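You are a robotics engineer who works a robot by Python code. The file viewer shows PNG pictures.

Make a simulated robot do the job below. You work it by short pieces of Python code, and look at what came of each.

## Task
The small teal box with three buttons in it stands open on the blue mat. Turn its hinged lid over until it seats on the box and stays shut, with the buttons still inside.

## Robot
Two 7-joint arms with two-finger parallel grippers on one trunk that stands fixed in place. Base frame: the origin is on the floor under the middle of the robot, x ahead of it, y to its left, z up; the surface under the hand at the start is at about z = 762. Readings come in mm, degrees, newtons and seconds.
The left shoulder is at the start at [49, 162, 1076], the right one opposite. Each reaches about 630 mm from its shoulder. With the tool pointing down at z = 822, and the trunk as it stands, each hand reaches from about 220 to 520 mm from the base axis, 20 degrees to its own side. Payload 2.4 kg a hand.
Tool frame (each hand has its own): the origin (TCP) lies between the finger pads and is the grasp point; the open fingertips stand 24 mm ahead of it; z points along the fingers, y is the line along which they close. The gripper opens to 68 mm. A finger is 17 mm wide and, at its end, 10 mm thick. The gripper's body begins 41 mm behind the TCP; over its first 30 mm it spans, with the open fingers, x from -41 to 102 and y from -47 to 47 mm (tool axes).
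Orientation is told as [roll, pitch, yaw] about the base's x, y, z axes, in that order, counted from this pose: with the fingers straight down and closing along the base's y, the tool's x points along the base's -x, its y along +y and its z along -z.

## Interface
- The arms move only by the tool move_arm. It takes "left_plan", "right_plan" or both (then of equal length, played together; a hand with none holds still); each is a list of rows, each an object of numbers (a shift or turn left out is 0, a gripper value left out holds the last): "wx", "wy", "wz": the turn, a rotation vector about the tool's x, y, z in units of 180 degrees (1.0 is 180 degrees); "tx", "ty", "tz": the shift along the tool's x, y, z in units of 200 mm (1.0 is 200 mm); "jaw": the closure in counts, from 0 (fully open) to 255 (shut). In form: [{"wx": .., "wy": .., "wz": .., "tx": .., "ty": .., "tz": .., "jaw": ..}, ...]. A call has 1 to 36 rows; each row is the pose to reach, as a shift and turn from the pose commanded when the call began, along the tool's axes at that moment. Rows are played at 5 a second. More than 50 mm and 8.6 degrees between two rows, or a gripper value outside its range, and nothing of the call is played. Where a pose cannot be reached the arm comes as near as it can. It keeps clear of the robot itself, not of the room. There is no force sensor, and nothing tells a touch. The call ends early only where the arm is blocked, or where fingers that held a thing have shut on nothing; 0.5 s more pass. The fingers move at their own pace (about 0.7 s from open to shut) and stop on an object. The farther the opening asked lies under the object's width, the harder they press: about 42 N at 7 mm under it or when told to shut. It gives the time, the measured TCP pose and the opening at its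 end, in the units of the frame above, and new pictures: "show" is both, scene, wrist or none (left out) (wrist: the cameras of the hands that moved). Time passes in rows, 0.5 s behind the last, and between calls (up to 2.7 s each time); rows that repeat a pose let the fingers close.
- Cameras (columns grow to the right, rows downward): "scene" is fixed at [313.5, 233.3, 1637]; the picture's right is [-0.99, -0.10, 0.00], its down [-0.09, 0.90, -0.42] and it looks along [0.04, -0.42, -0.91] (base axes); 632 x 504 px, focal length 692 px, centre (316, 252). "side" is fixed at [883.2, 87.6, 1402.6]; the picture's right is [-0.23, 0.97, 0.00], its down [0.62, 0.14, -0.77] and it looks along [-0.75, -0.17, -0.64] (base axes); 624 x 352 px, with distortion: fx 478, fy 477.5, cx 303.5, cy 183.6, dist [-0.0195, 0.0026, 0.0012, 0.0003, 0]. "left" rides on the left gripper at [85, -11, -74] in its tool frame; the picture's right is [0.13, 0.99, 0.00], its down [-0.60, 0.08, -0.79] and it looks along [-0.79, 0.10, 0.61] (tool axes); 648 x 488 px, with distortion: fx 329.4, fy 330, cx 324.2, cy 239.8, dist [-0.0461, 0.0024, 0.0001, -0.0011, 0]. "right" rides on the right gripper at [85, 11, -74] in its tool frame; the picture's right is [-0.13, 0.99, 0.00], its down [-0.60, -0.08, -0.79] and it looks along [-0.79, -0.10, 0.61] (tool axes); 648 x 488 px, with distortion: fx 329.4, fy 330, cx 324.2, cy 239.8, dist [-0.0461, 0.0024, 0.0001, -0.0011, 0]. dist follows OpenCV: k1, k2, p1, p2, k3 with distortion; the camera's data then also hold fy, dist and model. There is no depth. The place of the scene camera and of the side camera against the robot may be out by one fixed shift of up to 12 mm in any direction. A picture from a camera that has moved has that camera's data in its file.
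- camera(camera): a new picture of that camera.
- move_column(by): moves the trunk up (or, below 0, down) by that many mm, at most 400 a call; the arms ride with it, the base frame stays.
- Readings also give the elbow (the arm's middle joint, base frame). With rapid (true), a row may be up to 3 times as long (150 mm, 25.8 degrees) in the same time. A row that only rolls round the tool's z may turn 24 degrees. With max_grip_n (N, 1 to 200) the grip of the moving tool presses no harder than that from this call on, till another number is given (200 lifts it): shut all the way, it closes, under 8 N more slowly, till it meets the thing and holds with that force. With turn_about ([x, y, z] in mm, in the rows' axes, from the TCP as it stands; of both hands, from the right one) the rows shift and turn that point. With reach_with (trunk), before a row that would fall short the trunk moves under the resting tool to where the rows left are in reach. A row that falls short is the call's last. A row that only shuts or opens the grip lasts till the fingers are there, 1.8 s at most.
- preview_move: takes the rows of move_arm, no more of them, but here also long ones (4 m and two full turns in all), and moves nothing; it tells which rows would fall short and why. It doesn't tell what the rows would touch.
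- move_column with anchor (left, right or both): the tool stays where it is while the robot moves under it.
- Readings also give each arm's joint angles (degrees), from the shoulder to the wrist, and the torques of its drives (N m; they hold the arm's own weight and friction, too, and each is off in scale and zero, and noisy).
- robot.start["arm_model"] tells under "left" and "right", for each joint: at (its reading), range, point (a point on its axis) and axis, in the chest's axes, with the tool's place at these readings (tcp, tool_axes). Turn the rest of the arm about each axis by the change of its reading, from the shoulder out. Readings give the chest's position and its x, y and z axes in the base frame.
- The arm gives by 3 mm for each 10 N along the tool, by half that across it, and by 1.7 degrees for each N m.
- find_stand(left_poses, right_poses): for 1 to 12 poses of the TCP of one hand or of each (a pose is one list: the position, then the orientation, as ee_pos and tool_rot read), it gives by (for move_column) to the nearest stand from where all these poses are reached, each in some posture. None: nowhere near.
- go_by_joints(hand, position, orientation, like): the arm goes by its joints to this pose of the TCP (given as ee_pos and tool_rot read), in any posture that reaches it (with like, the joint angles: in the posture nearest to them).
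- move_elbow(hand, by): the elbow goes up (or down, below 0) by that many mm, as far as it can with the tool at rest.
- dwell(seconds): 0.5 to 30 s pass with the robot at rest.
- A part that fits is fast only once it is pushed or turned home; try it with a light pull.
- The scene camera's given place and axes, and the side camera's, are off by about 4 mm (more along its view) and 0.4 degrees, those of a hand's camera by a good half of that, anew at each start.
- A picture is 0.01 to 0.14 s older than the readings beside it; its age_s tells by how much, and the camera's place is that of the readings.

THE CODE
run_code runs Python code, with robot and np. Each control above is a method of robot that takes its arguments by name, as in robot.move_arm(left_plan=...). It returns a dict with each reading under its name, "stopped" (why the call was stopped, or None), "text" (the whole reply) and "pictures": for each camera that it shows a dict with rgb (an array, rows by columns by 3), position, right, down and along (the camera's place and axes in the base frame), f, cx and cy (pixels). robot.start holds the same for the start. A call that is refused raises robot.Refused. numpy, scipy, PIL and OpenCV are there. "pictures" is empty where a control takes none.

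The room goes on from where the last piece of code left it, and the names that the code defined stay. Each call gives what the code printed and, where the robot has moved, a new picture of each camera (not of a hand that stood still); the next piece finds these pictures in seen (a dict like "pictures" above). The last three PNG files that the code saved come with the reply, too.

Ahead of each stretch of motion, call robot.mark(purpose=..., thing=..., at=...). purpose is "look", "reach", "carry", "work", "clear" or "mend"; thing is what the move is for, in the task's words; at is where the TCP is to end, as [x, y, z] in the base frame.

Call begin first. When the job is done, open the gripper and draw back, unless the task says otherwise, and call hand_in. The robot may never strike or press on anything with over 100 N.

Request:
begin()

```text
The code runs in /workdir/runs/start0.
time_s: 0.0
left_ee_pos: [426.6, 152.2, 1045.8]
left_tool_rot: [0.1, 0.1, 0.1]
left_opening: 67.9
left_joint angles: [105.9, 33.4, -70.5, 75.9, -88.5, 115.3, -135.9]
left_joint torques: [9.49, -0.46, 3.75, 0.75, 0.09, 0.04, 0.12]
left_elbow: [257.3, 275.3, 1119.0]
right_ee_pos: [396.6, -220.6, 1052.8]
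right_tool_rot: [0.0, 0.1, -0.1]
right_opening: 67.9
right_joint angles: [110.0, 48.7, -74.7, 85.4, -82.9, 115.4, -140.5]
right_joint torques: [8.32, -0.27, 4.13, -0.08, 0.04, 0.05, 0.05]
right_elbow: [220.4, -324.3, 1122.3]
trunk travel left (down, up): [-291.0, 559.0]
chest position: [35.9, -1.6, 1078.1]
chest axes: [[0.9921, -0.0001, -0.1254], [0.0002, 1.0, 0.0005], [0.1254, -0.0005, 0.9921]]
at 0 s; pictures: scene, right, left, side
```

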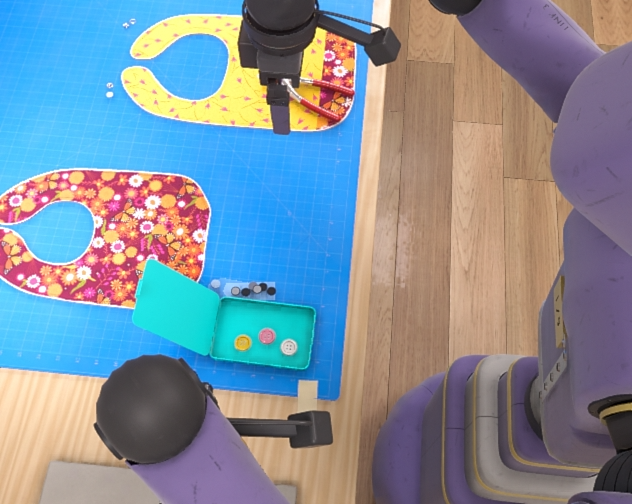

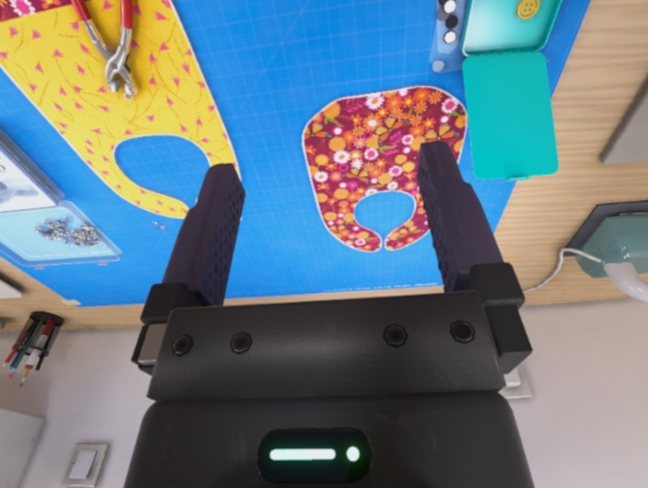

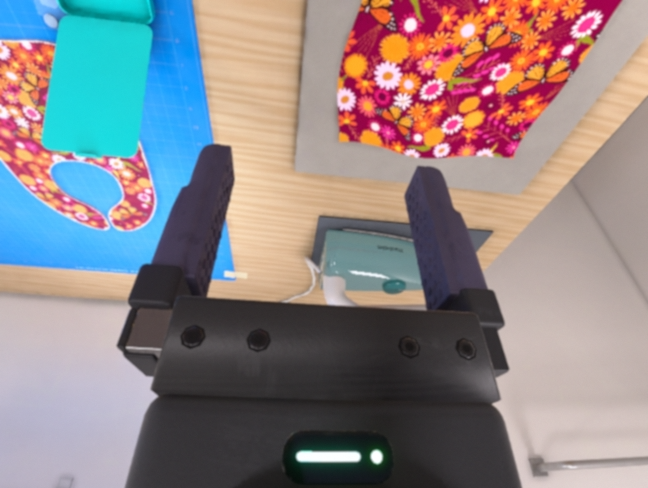

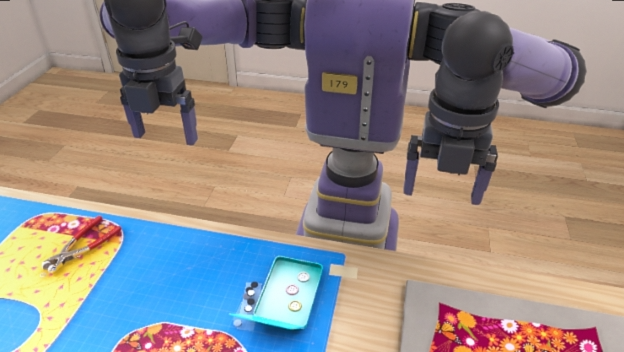

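```python
from PIL import Image
import cv2
S=robot.start
print(S.keys())
P=S['pictures']
for k,v in P.items():
    print(k,{a:(b if a!='rgb' else b.shape) for a,b in v.items()})
def crop(p,box,s,name):
    im=Image.fromarray(p['rgb']).crop(box)
    im=im.resize((im.width*s,im.height*s),Image.BICUBIC); im.save(name)
crop(P['scene'],(120,240,340,400),5,'a.png')
crop(P['side'],(215,240,355,352),8,'b.png')
crop(P['left'],(0,0,200,180),5,'c.png')
print(S['arm_model'])
```

```text
dict_keys(['stopped', 'text', 'time_s', 'left_ee_pos', 'left_tool_rot', 'left_opening', 'left_joint angles', 'left_joint torques', 'left_elbow', 'right_ee_pos', 'right_tool_rot', 'right_opening', 'right_joint angles', 'right_joint torques', 'right_elbow', 'trunk travel left (down, up)', 'chest position', 'chest axes', 'pictures', 'arm_model'])
scene {'position': array([ 313.5,  233.3, 1637. ]), 'right': array([-0.995 , -0.0995,  0.    ]), 'down': array([-0.0903,  0.9025, -0.421 ]), 'along': array([ 0.0419, -0.4189, -0.907 ]), 'f': 692.4, 'cx': 316.0, 'cy': 252.0, 'age_s': 0.064, 'rgb': (504, 632, 3)}
right {'position': array([ 309.7, -209.7, 1127.9]), 'right': array([ 1.313e-01,  9.914e-01, -4.000e-04]), 'down': array([ 0.6048, -0.0798,  0.7923]), 'along': array([ 0.7855, -0.1043, -0.6101]), 'f': 329.4, 'cx': 324.2, 'cy': 239.8, 'fy': 330.0, 'dist': array([-0.0461,  0.0024,  0.0001, -0.0011,  0.    ]), 'model': 'radial', 'age_s': 0.034, 'rgb': (488, 648, 3)}
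left {'position': array([ 341.1,  142.4, 1119.2]), 'right': array([-0.1282,  0.9918,  0.0022]), 'down': array([0.6043, 0.0763, 0.7931]), 'along': array([ 0.7864,  0.1031, -0.6092]), 'f': 329.4, 'cx': 324.2, 'cy': 239.8, 'fy': 330.0, 'dist': array([-0.0461,  0.0024,  0.0001, -0.0011,  0.    ]), 'model': 'radial', 'age_s': 0.026, 'rgb': (488, 648, 3)}
side {'position': array([ 883.2,   87.6, 1402.6]), 'right': array([-0.2251,  0.9743,  0.    ]), 'down': array([ 0.6241,  0.1442, -0.7679]), 'along': array([-0.7482, -0.1729, -0.6406]), 'f': 478.0, 'cx': 303.5, 'cy': 183.6, 'fy': 477.5, 'dist': array([-0.0195,  0.0026,  0.0012,  0.0003,  0.    ]), 'model': 'radial', 'age_s': 0.061, 'rgb': (352, 624, 3)}
{'left': {'at': [105.87, 33.4, -70.53, 75.93, -88.52, 115.28, -135.88], 'range': [[-66.0, 170.0], [-23.0, 147.0], [-147.0, 147.0], [2.0, 144.0], [-164.0, 164.0], [-115.0, 115.0], [-172.0, 172.0]], 'point': [[13.8, 101.6, -0.3], [13.8, 162.8, -0.3], [71.3, 202.3, 16.4], [216.2, 273.8, 67.6], [275.5, 248.4, 106.4], [363.8, 153.8, 182.7], [370.9, 153.8, 128.1]], 'axis': [[-0.0001, -1.0, 0.0005], [-0.2791, 0.0005, 0.9603], [-0.8017, -0.5505, -0.2327], [0.4393, -0.2787, -0.854], [-0.588, 0.6295, -0.5079], [0.6903, 0.7179, 0.0906], [-0.1302, 0.0001, 0.9915]], 'slides': [False, False, False, False, False, False, False], 'tcp': [385.4, 153.8, 18.1], 'tool_axes': [[-0.9915, 0.0001, -0.1302], [0.0001, 1.0, 0.0], [0.1302, -0.0001, -0.9915]]}, 'right': {'at': [109.95, 48.73, -74.71, 85.4, -82.88, 115.39, -140.53], 'range': [[-66.0, 170.0], [-23.0, 147.0], [-147.0, 147.0], [2.0, 144.0], [-164.0, 164.0], [-115.0, 115.0], [-172.0, 172.0]], 'point': [[13.8, -100.6, -0.2], [13.7, -161.7, -0.1], [58.1, -215.7, 16.3], [177.1, -324.8, 67.7], [237.0, -305.2, 109.0], [332.6, -219.0, 186.4], [339.7,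 -219.1, 131.8]], 'axis': [[-0.0001, -1.0, 0.0005], [0.3466, -0.0005, -0.938], [0.6186, -0.7516, 0.229], [-0.5203, -0.1735, 0.8362], [0.6365, 0.5741, 0.5151], [-0.6294, 0.7726, -0.0832], [0.1298, -0.0011, -0.9915]], 'slides': [False, False, False, False, False, False, False], 'tcp': [354.1, -219.2, 21.8], 'tool_axes': [[-0.9915, 0.0009, -0.1298], [0.0011, 1.0, -0.0009], [0.1298, -0.0011, -0.9915]]}}
at 0 s; pictures: a.png, b.png, c.png
```

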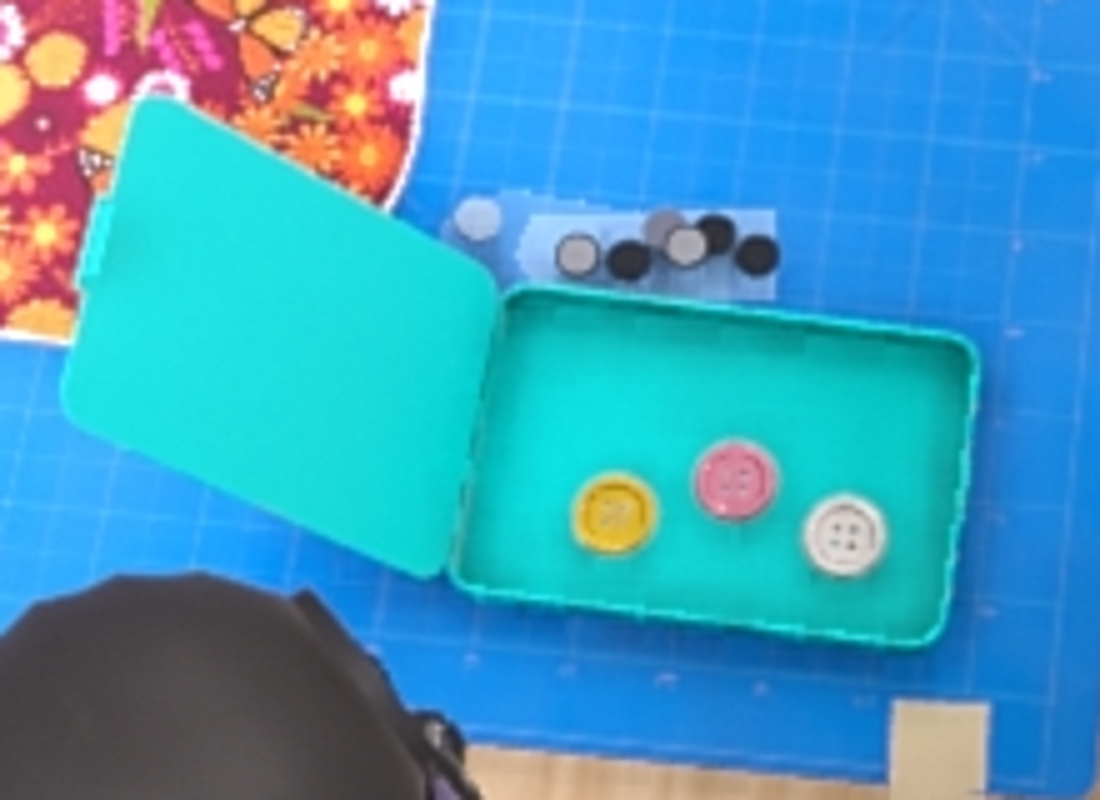

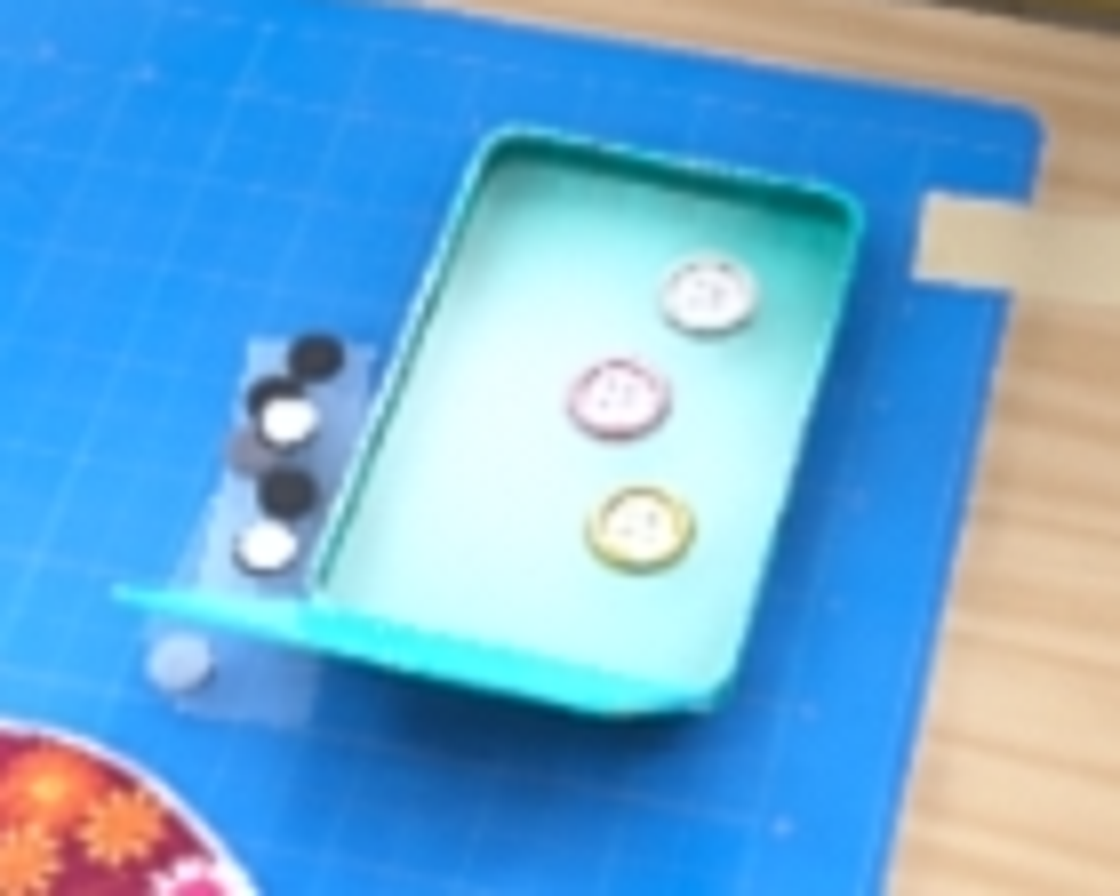

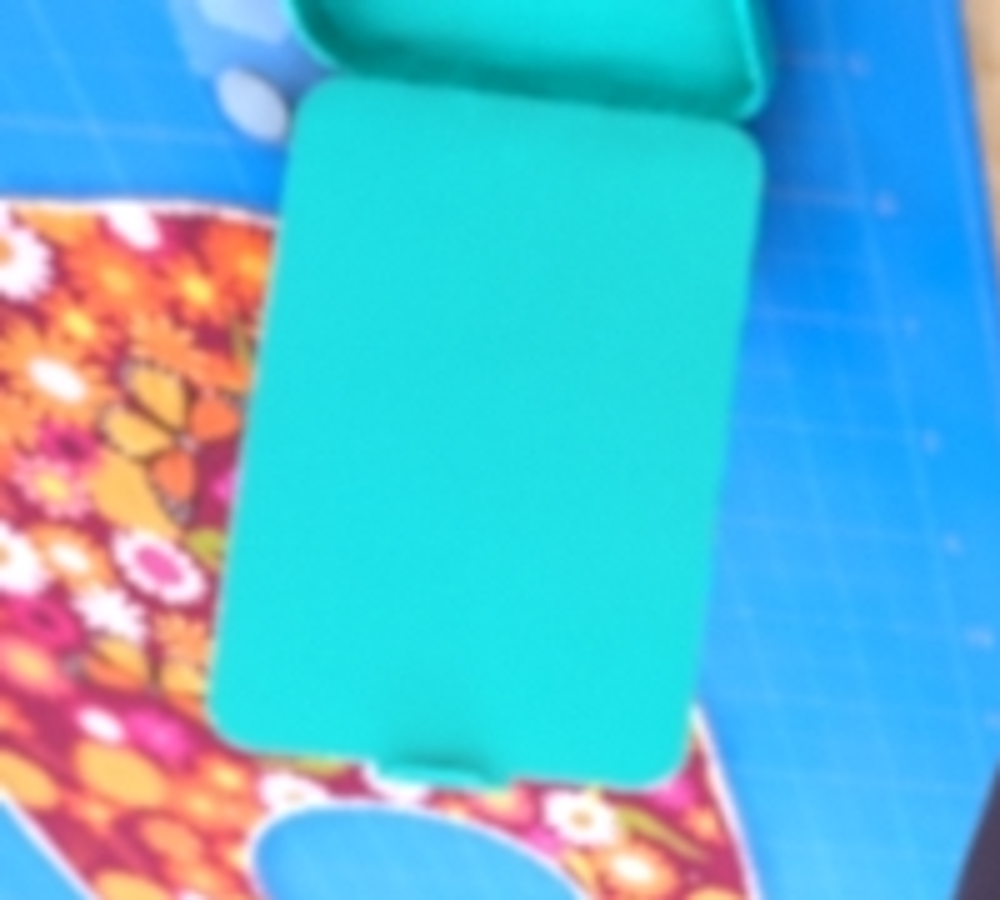

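```python
crop(P['right'],(420,0,600,200),5,'a.png')
def ray(p,u,v):
    fx=p['f'];fy=p.get('fy',fx)
    K=np.array([[fx,0,p['cx']],[0,fy,p['cy']],[0,0,1.]])
    d=np.array(p.get('dist',np.zeros(5)),float)
    x,y=cv2.undistortPoints(np.array([[[u,v]]],float),K,d)[0,0]
    r=x*np.array(p['right'])+y*np.array(p['down'])+np.array(p['along'])
    return np.array(p['position'],float),r/np.linalg.norm(r)
def proj(p,X):
    X=np.atleast_2d(np.array(X,float))-p['position']
    R=np.array([p['right'],p['down'],p['along']])
    c=X@R.T
    fx=p['f'];fy=p.get('fy',fx)
    K=np.array([[fx,0,p['cx']],[0,fy,p['cy']],[0,0,1.]])
    d=np.array(p.get('dist',np.zeros(5)),float)
    return cv2.projectPoints(c,np.zeros(3),np.zeros(3),K,d)[0][:,0]
def onz(p,u,v,z):
    o,r=ray(p,u,v); return o+r*(z-o[2])/r[2]
def tri(obs):
    A=np.zeros((3,3));b=np.zeros(3);rs=[]
    for p,u,v in obs:
        o,r=ray(p,u,v);M=np.eye(3)-np.outer(r,r);A+=M;b+=M@o;rs.append((o,M))
    X=np.linalg.solve(A,b)
    return X.round(1),[round(float(np.linalg.norm(M@(X-o))),1) for o,M in rs]
sc=lambda u,v:(P['scene'],120+u/5-.5,240+v/5-.5)
sd=lambda u,v:(P['side'],215+u/8-.5,240+v/8-.5)
lf=lambda u,v:(P['left'],u/5-.5,v/5-.5)
print('yellow',tri([sc(614,513),sd(640,527)]))
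print('pink',tri([sc(735,481),sd(619,397)]))
print('white',tri([sc(845,535),sd(709,295)]))
print('snap',tri([sc(478,218),sd(180,662),lf(252,103)]))
print('tape',tri([sc(893,700),sd(914,276)]),tri([sc(990,705),sd(930,193)]))
print('near rim corners',tri([sc(970,342),sd(492,133)]),tri([sc(935,640),sd(856,195)]))
print('far rim corners',tri([sc(510,292),sd(310,600)]),tri([sc(455,588),sd(728,692),lf(755,110)]))
print('lid corners',tri([sc(140,100),sd(113,595),lf(218,738)]),tri([sc(67,412),lf(678,777)]))
```

```text
yellow (array([437. , -30.4, 764.3]), [0.2, 0.2])
pink (array([406.6, -42.4, 764. ]), [0.2, 0.2])
white (array([376.1, -30.6, 763.7]), [0.3, 0.3])
snap (array([ 486.2, -110.1,  761.5]), [0.7, 0.5, 1.0])
tape (array([358.9,  10.7, 760.7]), [0.0, 0.0]) (array([334. ,   9.4, 759.1]), [0.3, 0.3])
near rim corners (array([348.7, -85.1, 770.6]), [0.1, 0.1]) (array([349.3,  -3.6, 771.8]), [0.5, 0.5])
far rim corners (array([472.6, -87.2, 770.7]), [0.3, 0.3]) (array([474.3,  -4.4, 771.5]), [0.5, 0.8, 0.7])
lid corners (array([549.1, -87.8, 877.4]), [0.4, 1.5, 1.2]) (array([552.1,  -8. , 873.1]), [1.3, 1.3])
at 0 s; pictures: a.png
```

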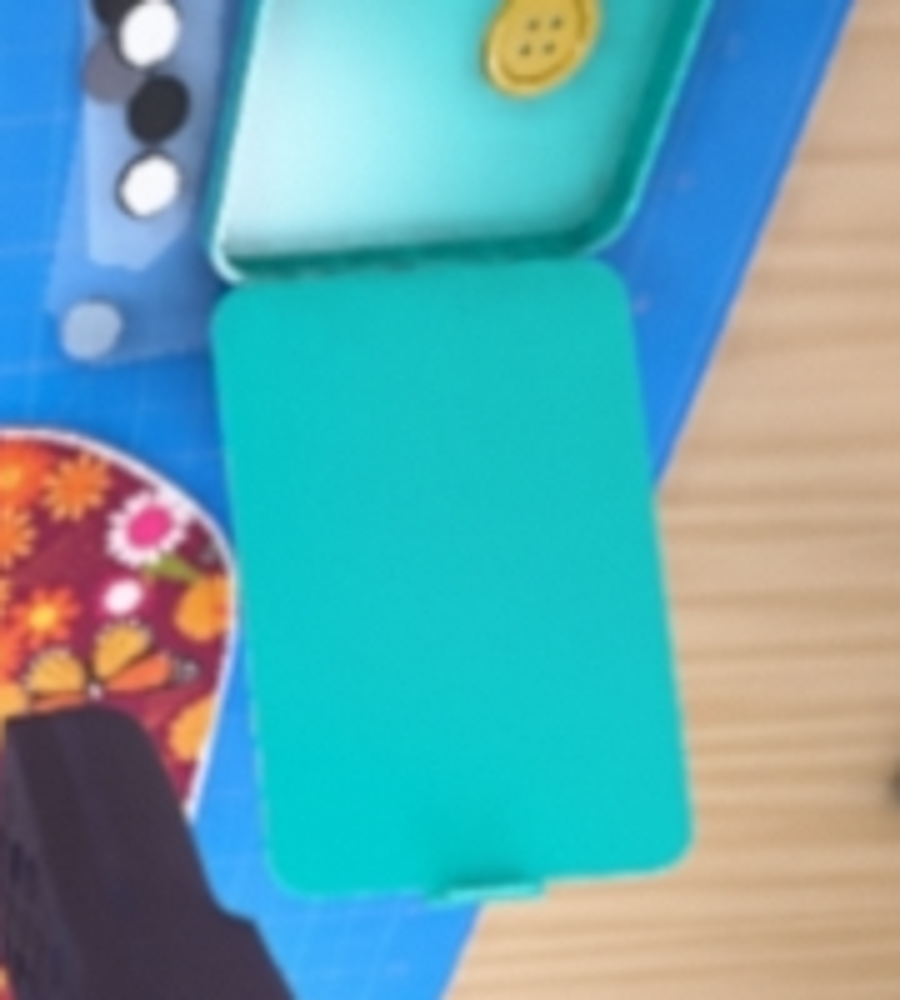

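```python
rt=lambda u,v:(P['right'],420+u/5-.5,v/5-.5)
print('lid corners',tri([rt(280,888),lf(218,738)]),tri([rt(686,860),lf(678,777)]))
print('lid low corners',tri([rt(220,298),lf(308,88)]),tri([rt(618,268),lf(755,135)]))
print('catch',tri([rt(487,892),lf(447,775)]),tri([rt(487,892),lf(447,775),sc(92,240)]))
print('snap',tri([rt(92,330),lf(252,103)]))
print('yellow',tri([rt(540,40),sc(614,513),sd(640,527)]))
for pose in ([575,-46,880,0,0,0],[565,-46,880,0,-10,0],[570,-46,880,0,-20,0],[570,-70,870,30,0,0],[570,-70,870,45,-10,0],[360,-46,797,0,0,0]):
    try:
        r=robot.find_stand(right_poses=[pose]); print(pose,r['text'])
    except Exception as e: print(pose,e)
```

```text
lid corners (array([549.8, -87.1, 876.7]), [0.3, 0.3]) (array([551.6,  -5.5, 875.9]), [1.1, 1.1])
lid low corners (array([476.9, -86.4, 776.6]), [0.4, 0.4]) (array([478.6,  -4.5, 776.1]), [1.1, 1.1])
catch (array([552.5, -46.1, 879.3]), [0.9, 0.9]) (array([552.1, -47.3, 880.2]), [0.9, 2.0, 2.1])
snap (array([ 486.7, -108.3,  762.8]), [1.0, 1.0])
yellow (array([437.8, -29.9, 766.3]), [0.8, 1.1, 0.5])
[575, -46, 880, 0, 0, 0] by: None
[565, -46, 880, 0, -10, 0] by: None
[570, -46, 880, 0, -20, 0] by: None
[570, -70, 870, 30, 0, 0] by: None
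[570, -70, 870, 45, -10, 0] by: None
[360, -46, 797, 0, 0, 0] by: 0.0
at 0 s; pictures: scene, side
```

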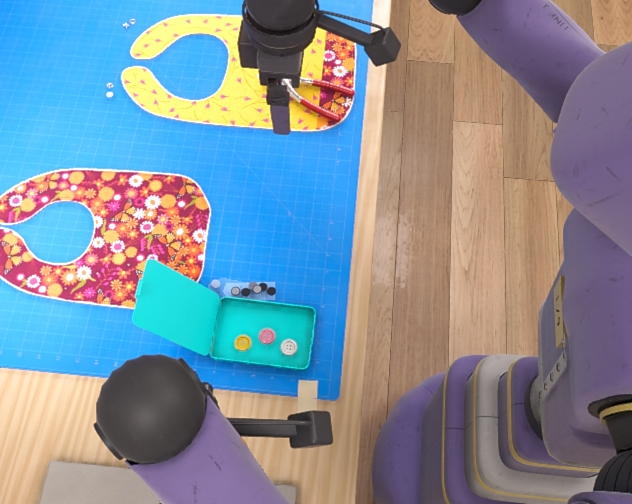

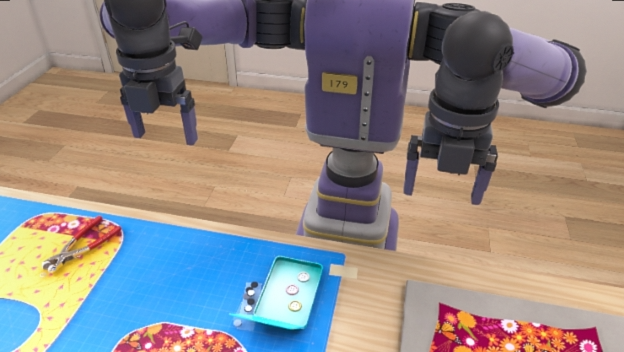

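```python
from scipy.spatial.transform import Rotation as Rot, Slerp
from PIL import ImageDraw
R0=np.diag([-1.,1,-1])
def rpy2R(r): return Rot.from_euler('xyz',r,degrees=True).as_matrix()@R0
def R2rpy(R): return Rot.from_matrix(R@R0.T).as_euler('xyz',degrees=True)
def rows(cur,poses,jaw=None):
    p0,Rc=cur; out=[]
    for i,(p,R) in enumerate(poses):
        t=Rc.T@(np.array(p)-p0)/200; w=Rot.from_matrix(Rc.T@R).as_rotvec()/np.pi
        d=dict(tx=t[0],ty=t[1],tz=t[2],wx=w[0],wy=w[1],wz=w[2]); d={k:float(v) for k,v in d.items()}
        if jaw is not None: d['jaw']=int(jaw[i] if hasattr(jaw,'__len__') else jaw)
        out.append(d)
    return out
def steps(cur,poses):
    L=[cur]+list(poses)
    return [(round(float(np.linalg.norm(b[0]-a[0])),1),round(float(np.degrees(Rot.from_matrix(a[1].T@b[1]).magnitude())),1)) for a,b in zip(L,L[1:])]
cur=(np.array(S['right_ee_pos'],float),rpy2R(S['right_tool_rot']))
def Rhook(al,yaw=-90): return Rot.from_euler('y',-al,degrees=True).as_matrix()@rpy2R([0,0,yaw])
E=np.array([554,-46,879.])
for al in (10,13,15,18,20):
    R=Rhook(al); p=E-26*R[:,1]+5*R[:,2]
    r=robot.preview_move(right_plan=rows(cur,[(p,R)]))
    print(al,p.round(1),R2rpy(R).round(1),r['text'])

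# outline fit of the lid from colour edges
from scipy.optimize import least_squares
from scipy.ndimage import map_coordinates
def rrect(L,W,r,n=12):
    pts=[];nr=[]
    for cx,cy,a0 in ((L-r,W/2-r,0),(r,W/2-r,90),(r,-W/2+r,180),(L-r,-W/2+r,270)):
        for a in np.radians(np.linspace(a0,a0+90,5)): pts.append((cx+r*np.cos(a),cy+r*np.sin(a)))
    return np.array(pts)
def lidpts(H,yaw,th,q,off=0):
    a=np.radians(yaw); ex=np.array([np.cos(a),np.sin(a),0]); ey=np.array([-np.sin(a),np.cos(a),0]); ez=np.array([0,0,1.])
    t=np.radians(th); u=-np.cos(t)*ex+np.sin(t)*ez; n=np.sin(t)*ex+np.cos(t)*ez
    return np.array(H)+q[:,:1]*u+q[:,1:]*ey+off*n
def overlay(p,box,s,curves,name=None):
    im=Image.fromarray(p['rgb']).crop(box); im=im.resize((im.width*s,im.height*s),Image.BICUBIC); d=ImageDraw.Draw(im)
    for X,c in curves:
        uv=(proj(p,X)+.5-np.array(box[:2]))*s
        d.line([tuple(x) for x in uv]+[tuple(uv[0])],fill=c,width=1)
    if name: im.save(name)
    return im
H=[476.3,-45.3,774]; q=rrect(130,87,8)
cv=[(lidpts(H,-0.8,126,q),'red'),(lidpts(H,-0.8,0,q),'black')]
overlay(P['scene'],(120,240,340,400),5,cv,'a.png')
a=overlay(P['left'],(0,0,200,200),4,cv);b=overlay(P['right'],(420,0,600,200),4,cv)
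im=Image.new('RGB',(a.width+b.width,a.height));im.paste(a,(0,0));im.paste(b,(a.width,0));im.save('b.png')
overlay(P['side'],(215,240,355,352),8,cv,'c.png')
```

```text
10 [529.3 -46.  869.6] [ 10.   0. -90.] right hand would fall short: row 1 (row 1: the arm is stretched; short by 3.0 mm and 1.0 degrees; the last pose is in reach with the trunk moved by -50.0 mm; with reach_with the robot looks for a place from which the rows are in reach)
13 [529.8 -46.  868.3] [ 13.   0. -90.] every row is in reach
15 [530.2 -46.  867.4] [ 15.   0. -90.] every row is in reach
18 [530.8 -46.  866.2] [ 18.   0. -90.] every row is in reach
20 [531.3 -46.  865.4] [ 20.   0. -90.] every row is in reach
at 0 s; pictures: scene, side, a.png, b.png, c.png
```

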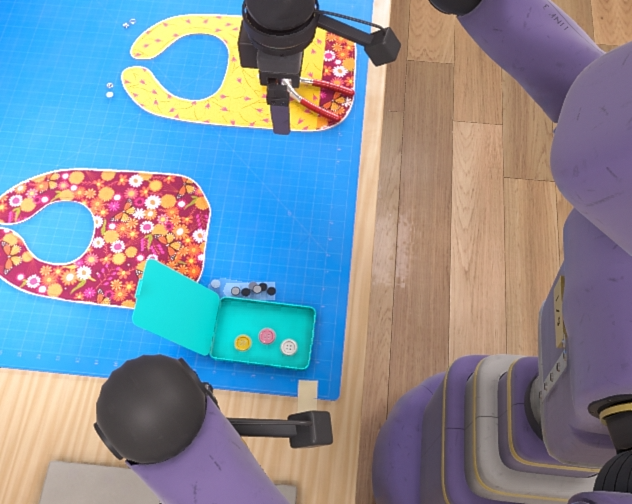

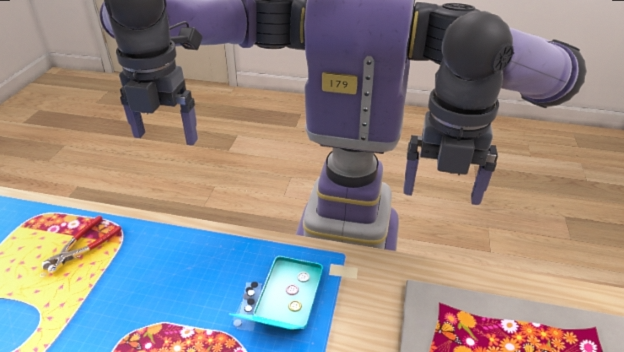

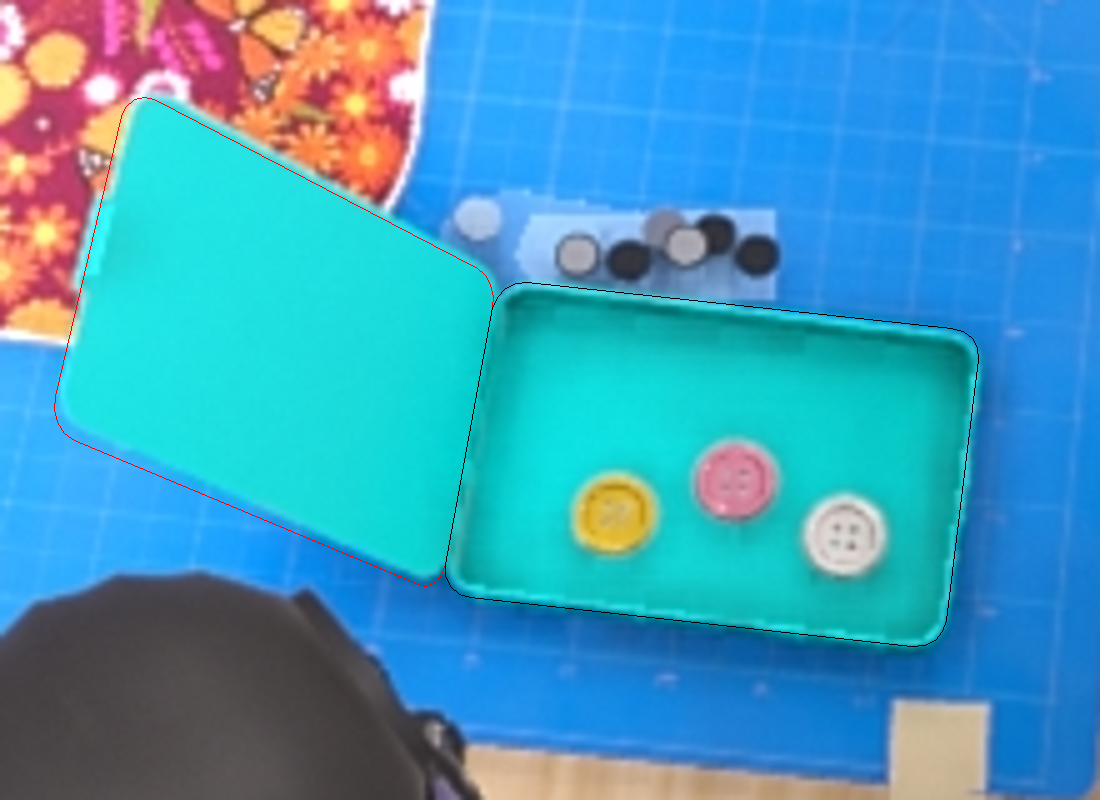

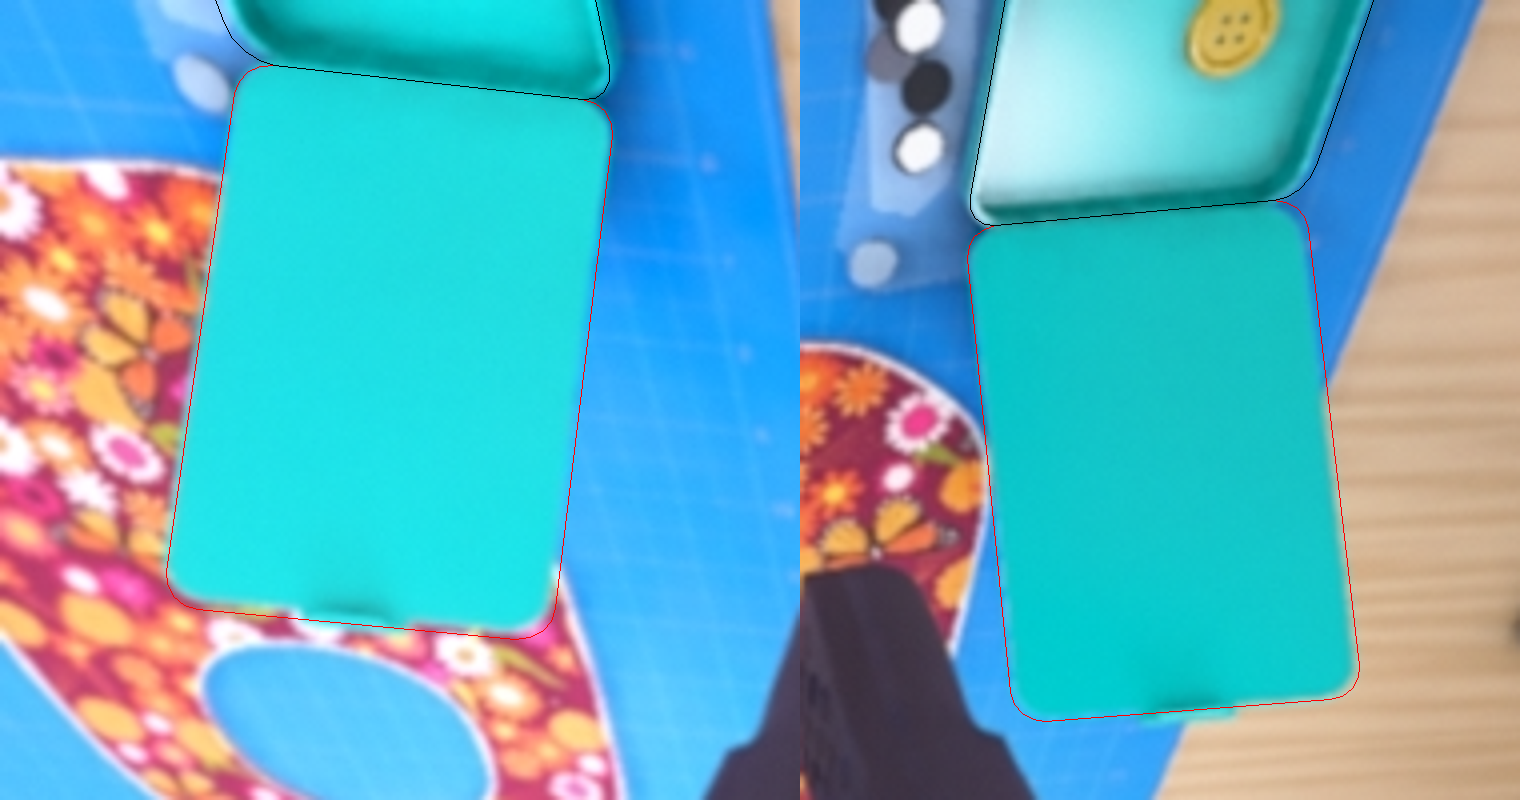

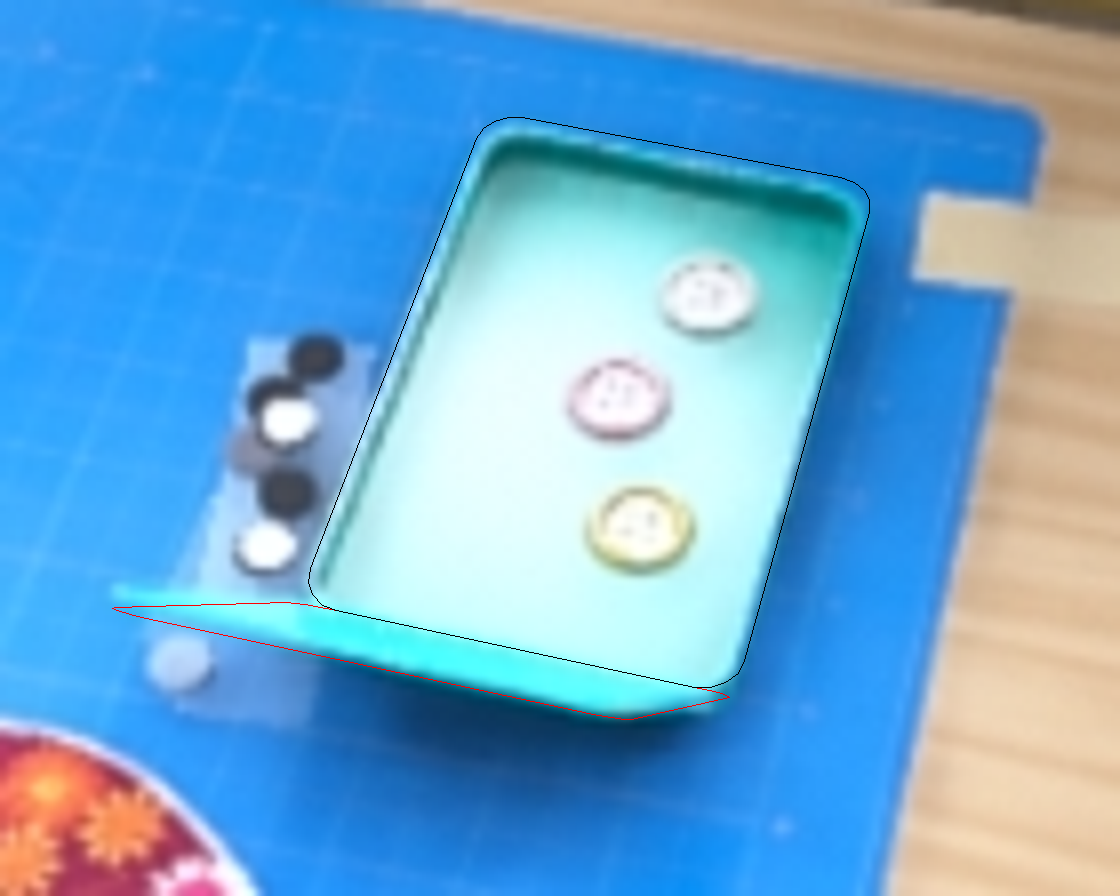

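```python
H=np.array([476.3,-46,774.])
def un(th):
    t=np.radians(th); return np.array([-np.cos(t),0,np.sin(t)]),np.array([np.sin(t),0,np.cos(t)])
def hookpose(th,al,s,gap=0,L=130,off=2):
    R=Rhook(al); y,z=R[:,1],R[:,2]; u,n=un(th)
    if th>90-al: T=H+L*u+off*n+s*z+gap*y
    else: T=H+(L-s)*u+(off+gap)*n
    return (T-34*y-24*z,R)
def line(a,b,n,ease=True):
    sl=Slerp([0,1],Rot.from_matrix([a[1],b[1]]))
    v=np.ones(n)
    if ease and n>=5: v[0]=v[-1]=.4; v[1]=v[-2]=.8
    f=np.clip(np.cumsum(v)/v.sum(),0,1)
    return [(a[0]+(b[0]-a[0])*t,sl(t).as_matrix()) for t in f]
pre=hookpose(125,16,-14,gap=7)
path=line(cur,pre,13)
print(pre[0],steps(cur,path))
sw=[hookpose(125,16,28,gap=6)]+[hookpose(th,np.interp(th,[0,60,125],[-3,0,16]),np.interp(th,[0,90,125],[16,19,26])) for th in (122,110,100,90,75,60,45,30,15,0)]
for p,R in sw: print(p.round(1),R2rpy(R).round(1))
pv=robot.preview_move(right_plan=rows(cur,path+sw)); print(pv['text'])
if 'every row is in reach' in pv['text']:
    robot.mark(purpose='reach',thing='hinged lid of the teal box',at=[float(x) for x in sw[0][0].round(1)])
    r=robot.move_arm(right_plan=rows(cur,path)); print(r['text']); cur=pre
```

```text
[516.0749555  -46.         908.42834872] [(9.0, 3.2), (18.0, 6.4), (22.5, 8.0), (22.5, 8.0), (22.5, 8.0), (22.5, 8.0), (22.5, 8.0), (22.5, 8.0), (22.5, 8.0), (22.5, 8.0), (22.5, 8.0), (18.0, 6.4), (9.0, 3.2)]
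[526.7 -46.  867.8] [ 16.   0. -90.]
[514.5 -46.  872.9] [ 15.3   0.  -90. ]
[489.2 -46.  889.2] [ 12.3  -0.  -90. ]
[466.8 -46.  898.8] [  9.8   0.  -90. ]
[443.9 -46.  904.6] [  7.4   0.  -90. ]
[413.9 -46.  904. ] [  3.7  -0.  -90. ]
[388. -46. 896.] [  0.   0. -90.]
[364.5 -46.  879.4] [ -0.8   0.  -90. ]
[346.1 -46.  857.1] [ -1.5   0.  -90. ]
[334.2 -46.  830.6] [ -2.2   0.  -90. ]
[329.6 -46.  801.7] [ -3.   0. -90.]
every row is in reach
time_s: 3.8
left_ee_pos: [427.1, 153.4, 1044.7]
left_tool_rot: [0.0, 0.1, 0.1]
left_opening: 67.9
left_joint angles: [105.8, 33.5, -70.5, 76.2, -88.5, 115.3, -135.8]
left_joint torques: [9.32, -0.64, 3.8, 0.66, 0.11, 0.04, 0.12]
left_elbow: [256.5, 271.0, 1120.1]
right_ee_pos: [512.4, -46.2, 908.0]
right_tool_rot: [16.1, 0.1, -89.7]
right_opening: 67.9
right_joint angles: [96.9, 12.6, -91.6, 58.9, -101.1, 77.2, -42.4]
right_joint torques: [11.37, 1.53, 3.89, 0.18, -0.04, -0.06, 0.05]
right_elbow: [289.8, -188.7, 1075.4]
right joints allow a turn about the tool's z of: [220.0, -120.0]
trunk travel left (down, up): [-291.0, 559.0]
chest position: [37.1, 0.9, 1077.3]
chest axes: [[0.9921, -0.0001, -0.1257], [0.0, 1.0, -0.0007], [0.1257, 0.0007, 0.9921]]
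at 4 s; pictures: scene, right, side
```

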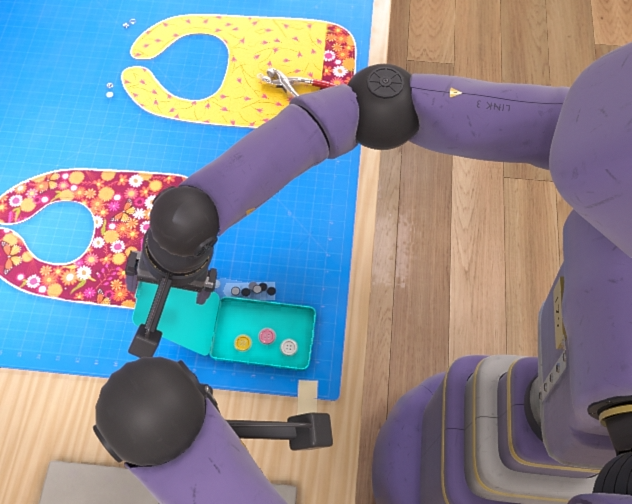

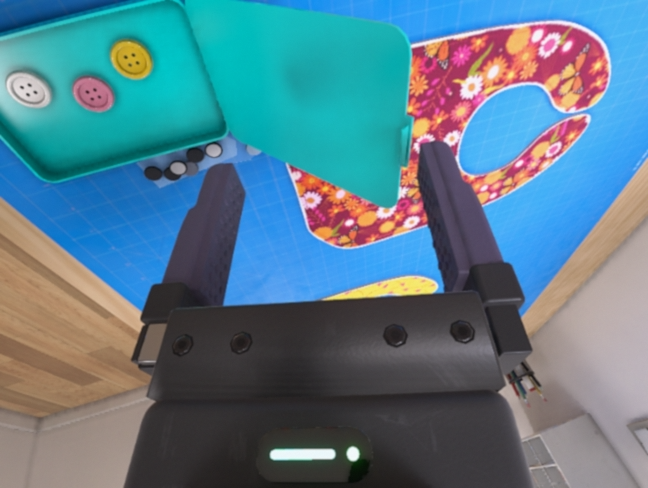

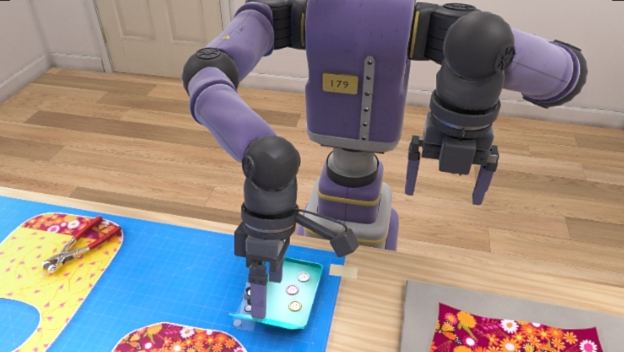

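```python
P1=dict(seen)
def cam2tcp(p):
    # tool pose implied by the right camera's data
    Ct=np.array([[-0.13,0.99,0.0],[-0.60,-0.08,-0.79],[-0.79,-0.10,0.61]])
    Cb=np.array([p['right'],p['down'],p['along']])
    U,_,V=np.linalg.svd(Cb.T@Ct); R=U@V
    return p['position']-R@np.array([85,11,-74.]),R
for pp in (P['right'],P1['right']):
    t,R=cam2tcp(pp); print(t.round(1),R2rpy(R).round(2))
p=P1['right']; t,R=cam2tcp(p)
tips=[np.array([t+R@np.array([x,s*y,24]) for x,y in ((8.5,34),(-8.5,34),(-8.5,44),(8.5,44))]) for s in (1,-1)]
q=rrect(128.5,85,8)
cv=[(lidpts(H,-0.8,125,q),'red'),(lidpts(H,-0.8,0,q),'black')]+[(x,'yellow') for x in tips]
overlay(p,(0,0,500,260),3,cv,'a.png')
overlay(p,(350,80,490,230),7,cv,'b.png')
overlay(P1['side'],(215,240,355,352),8,cv,'c.png')
print('yellow',tri([rt(540,40),(p,131,59)]),tri([sc(614,513),sd(640,527),(p,131,59)]))
print('pink',tri([sc(735,481),sd(619,397),(p,94,94)]))
print('white',tri([sc(845,535),sd(709,295),(p,29,89)]))
```

```text
[ 394.5 -221.  1053.7] [-0.1   0.15 -0.13]
[511.7 -46.9 908.7] [ 16.08   0.17 -89.76]
yellow (array([439.7, -28.8, 764.3]), [0.7, 0.7]) (array([438. , -30.2, 763.6]), [1.1, 1.2, 2.1])
pink (array([407.5, -42.6, 762.8]), [0.9, 1.5, 2.2])
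white (array([376.7, -30.7, 761.9]), [0.9, 1.5, 2.1])
at 4 s; pictures: a.png, b.png, c.png
```

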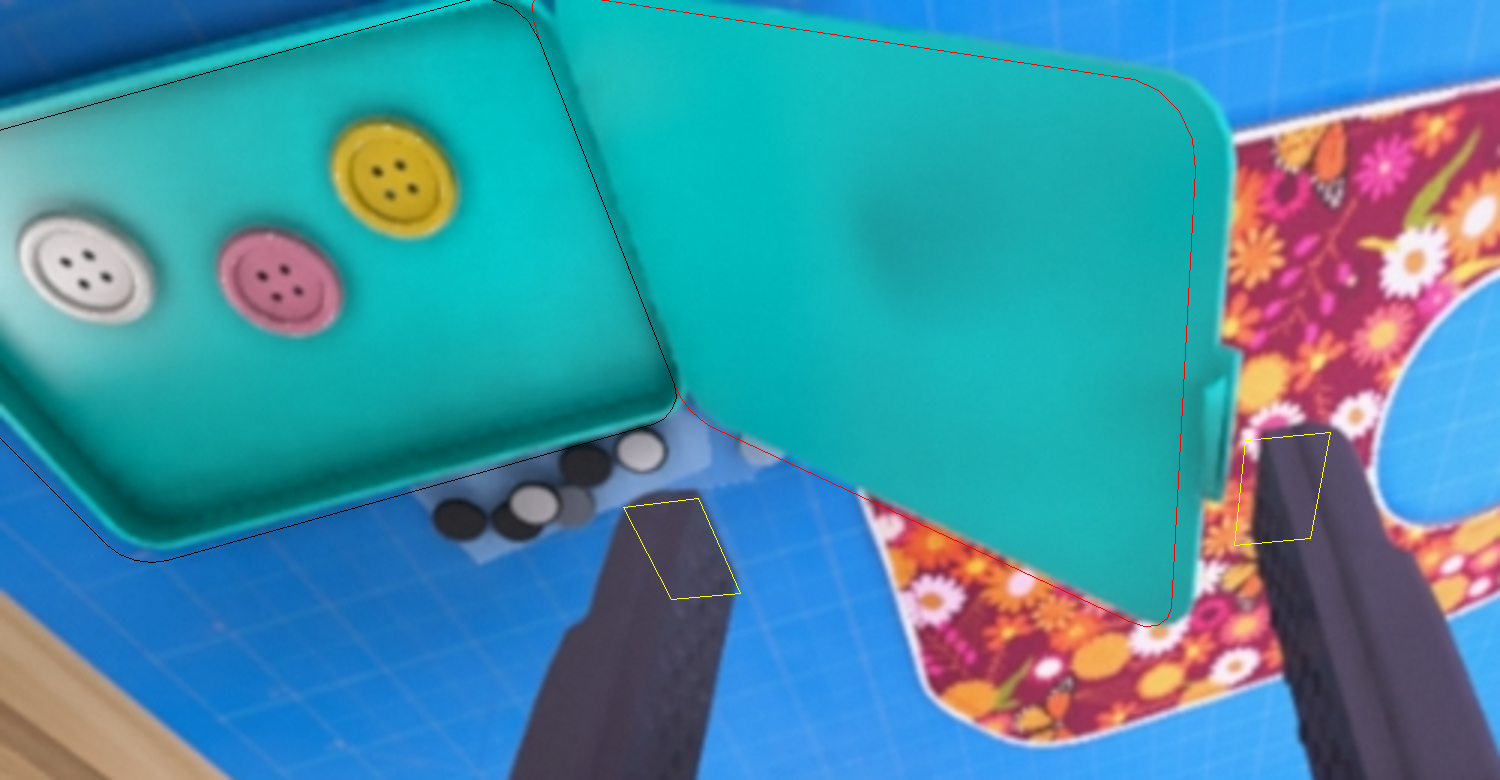

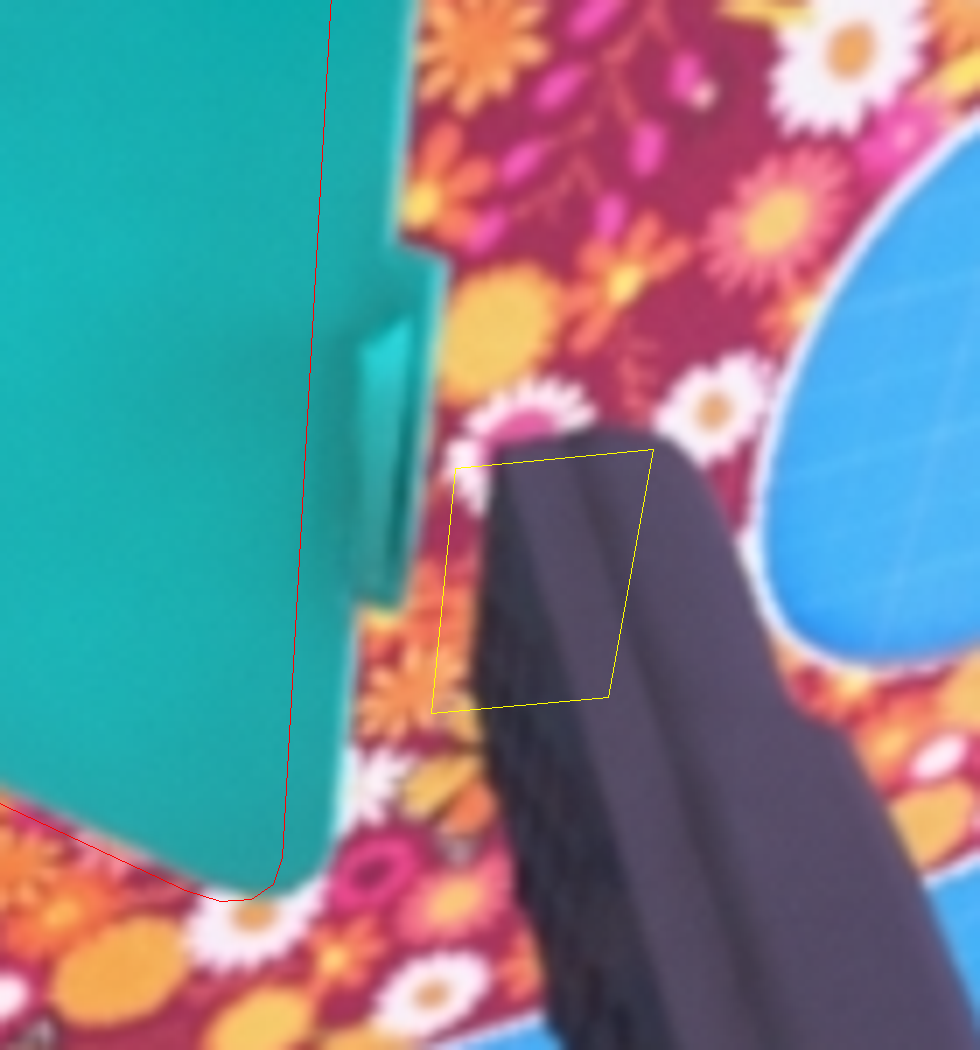

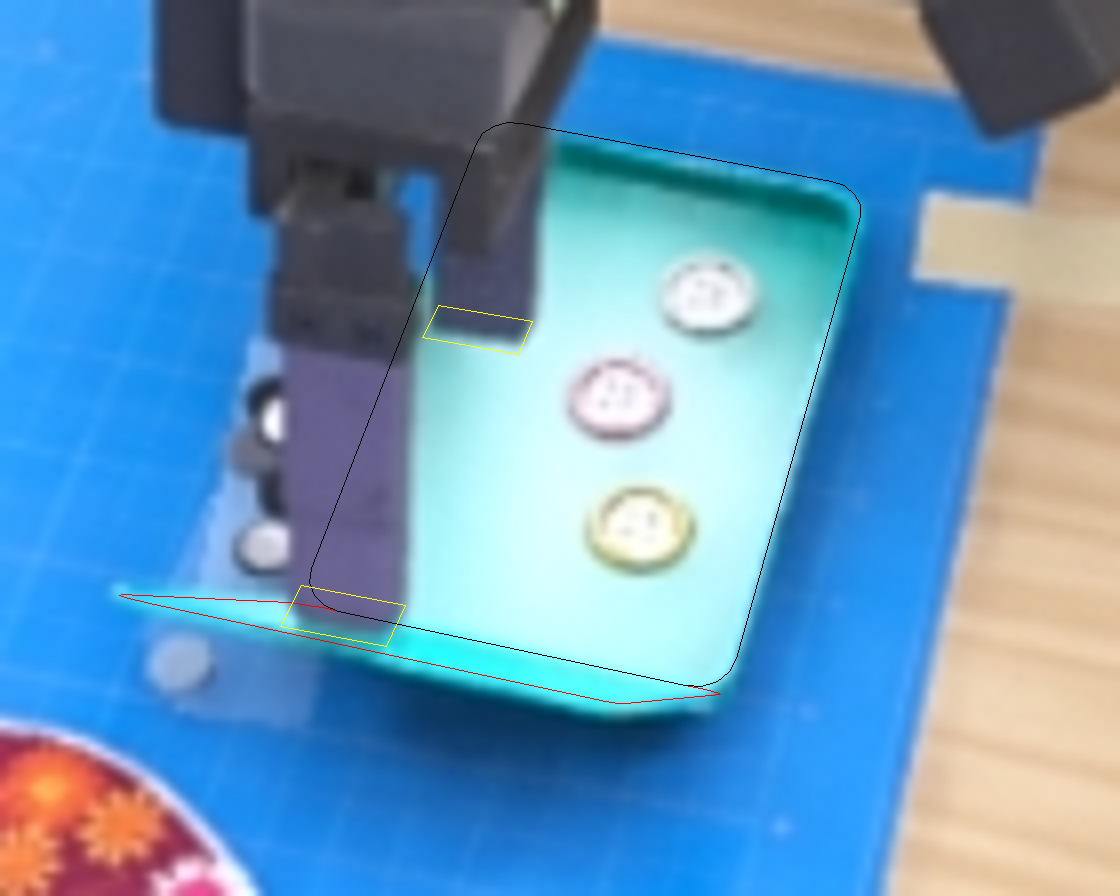

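```python
r1=lambda u,v:(p,350+u/7-.5,80+v/7-.5)
r3=lambda u,v:(p,u/3-.5,v/3-.5)
for nm,obs in (('catch+y',[r1(450,262),rt(546,894),lf(513,788)]),('catch-y',[r1(405,612),rt(430,903),lf(378,777)]),
               ('catch+y R',[r1(450,262),rt(546,894)]),('catch-y R',[r1(405,612),rt(430,903)]),
               ('corner+y',[r3(1215,92),rt(686,860),lf(678,777)]),('corner-y',[r3(1183,615),rt(280,888),lf(218,738)]),
               ('far rim -y',[r3(680,400),rt(220,270),sc(510,292)]),('near rim -y',[r3(128,538),sc(970,342),sd(492,133)]),
               ('snapw',[r3(641,452),rt(149,186)]),('snapw',[sc(577,255),sd(266,545)])):
    X,e=tri(obs); print(nm,X,e,'tool',(R.T@(X-t)).round(1))
for z in (770,772,774): print(z,onz(*r3(128,538),z).round(1),onz(*r3(680,400),z).round(1),onz(*r3(200,65),z).round(1))
```

```text
catch+y [554.8 -34.7 880.7] [2.4, 0.6, 2.1] tool [12.  33.7 38.9]
catch-y [553.8 -58.2 881.5] [2.2, 0.5, 1.8] tool [-11.5  32.9  37.8]
catch+y R [555.4 -34.7 881.7] [1.4, 1.4] tool [12.  34.6 38.1]
catch-y R [554.3 -58.2 882.3] [1.3, 1.3] tool [-11.5  33.6  37.1]
corner+y [552.5  -5.7 875.9] [1.4, 0.6, 1.7] tool [41.  30.3 43. ]
corner-y [551.3 -87.1 876.2] [1.7, 0.7, 1.3] tool [-40.4  29.   42. ]
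far rim -y [473.9 -86.1 771.3] [1.4, 0.6, 1.5] tool [-39.4 -74.5 121.4]
near rim -y [348.1 -84.4 768.9] [2.5, 1.3, 1.4] tool [ -37.2 -196.    88.9]
snapw [ 459.8 -100.8  763.2] [0.9, 0.9] tool [-54.1 -90.3 125.2]
snapw [ 457.5 -101.9  763.6] [0.0, 0.0] tool [-55.2 -92.4 124.2]
770 [349.4 -81.  770. ] [475.2 -86.8 770. ] [422.1  -3.  770. ]
772 [350.8 -79.8 772. ] [475.4 -85.7 772. ] [422.9  -2.6 772. ]
774 [352.3 -78.7 774. ] [475.7 -84.5 774. ] [423.6  -2.2 774. ]
at 4 s; pictures: none, as the robot has not moved
```

```python
cur=(np.array([512.8,-46.3,908.4]),pre[1])
H=np.array([476.8,-46.3,773.])
Rr=cur[1]
path=[(cur[0]+Rr@np.array(d),Rr) for d in ([0,3,4],[0,5.5,13],[0,5.5,26],[0,5,36],[0,4.5,41])]
print(path[-1][0],robot.preview_move(right_plan=rows(cur,path))['text'])
robot.mark(purpose='reach',thing='hinged lid of the teal box',at=[float(x) for x in path[-1][0].round(1)])
r=robot.move_arm(right_plan=rows(cur,path)); print(r['text']); cur=path[-1]
```

```text
[528.42680922 -46.3        870.22863857] every row is in reach
time_s: 5.9
left_ee_pos: [427.1, 153.5, 1044.7]
left_tool_rot: [0.0, 0.1, 0.1]
left_opening: 67.9
left_joint angles: [105.8, 33.5, -70.5, 76.2, -88.5, 115.3, -135.7]
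left_joint torques: [9.43, -0.37, 3.79, 0.72, 0.12, 0.05, 0.13]
left_elbow: [256.5, 271.0, 1120.1]
right_ee_pos: [530.0, -45.2, 870.2]
right_tool_rot: [16.1, 0.1, -89.7]
right_opening: 67.9
right_joint angles: [92.0, 6.6, -92.5, 45.1, -101.9, 71.6, -49.3]
right_joint torques: [11.7, 1.31, 3.65, 0.26, -0.01, -0.11, 0.02]
right_elbow: [287.8, -165.1, 1051.7]
right joints allow a turn about the tool's z of: [220.0, -120.0]
trunk travel left (down, up): [-291.0, 559.0]
chest position: [37.2, 1.0, 1077.3]
chest axes: [[0.9921, -0.0001, -0.1258], [0.0, 1.0, -0.0008], [0.1258, 0.0008, 0.9921]]
at 6 s; pictures: scene, right, side
```

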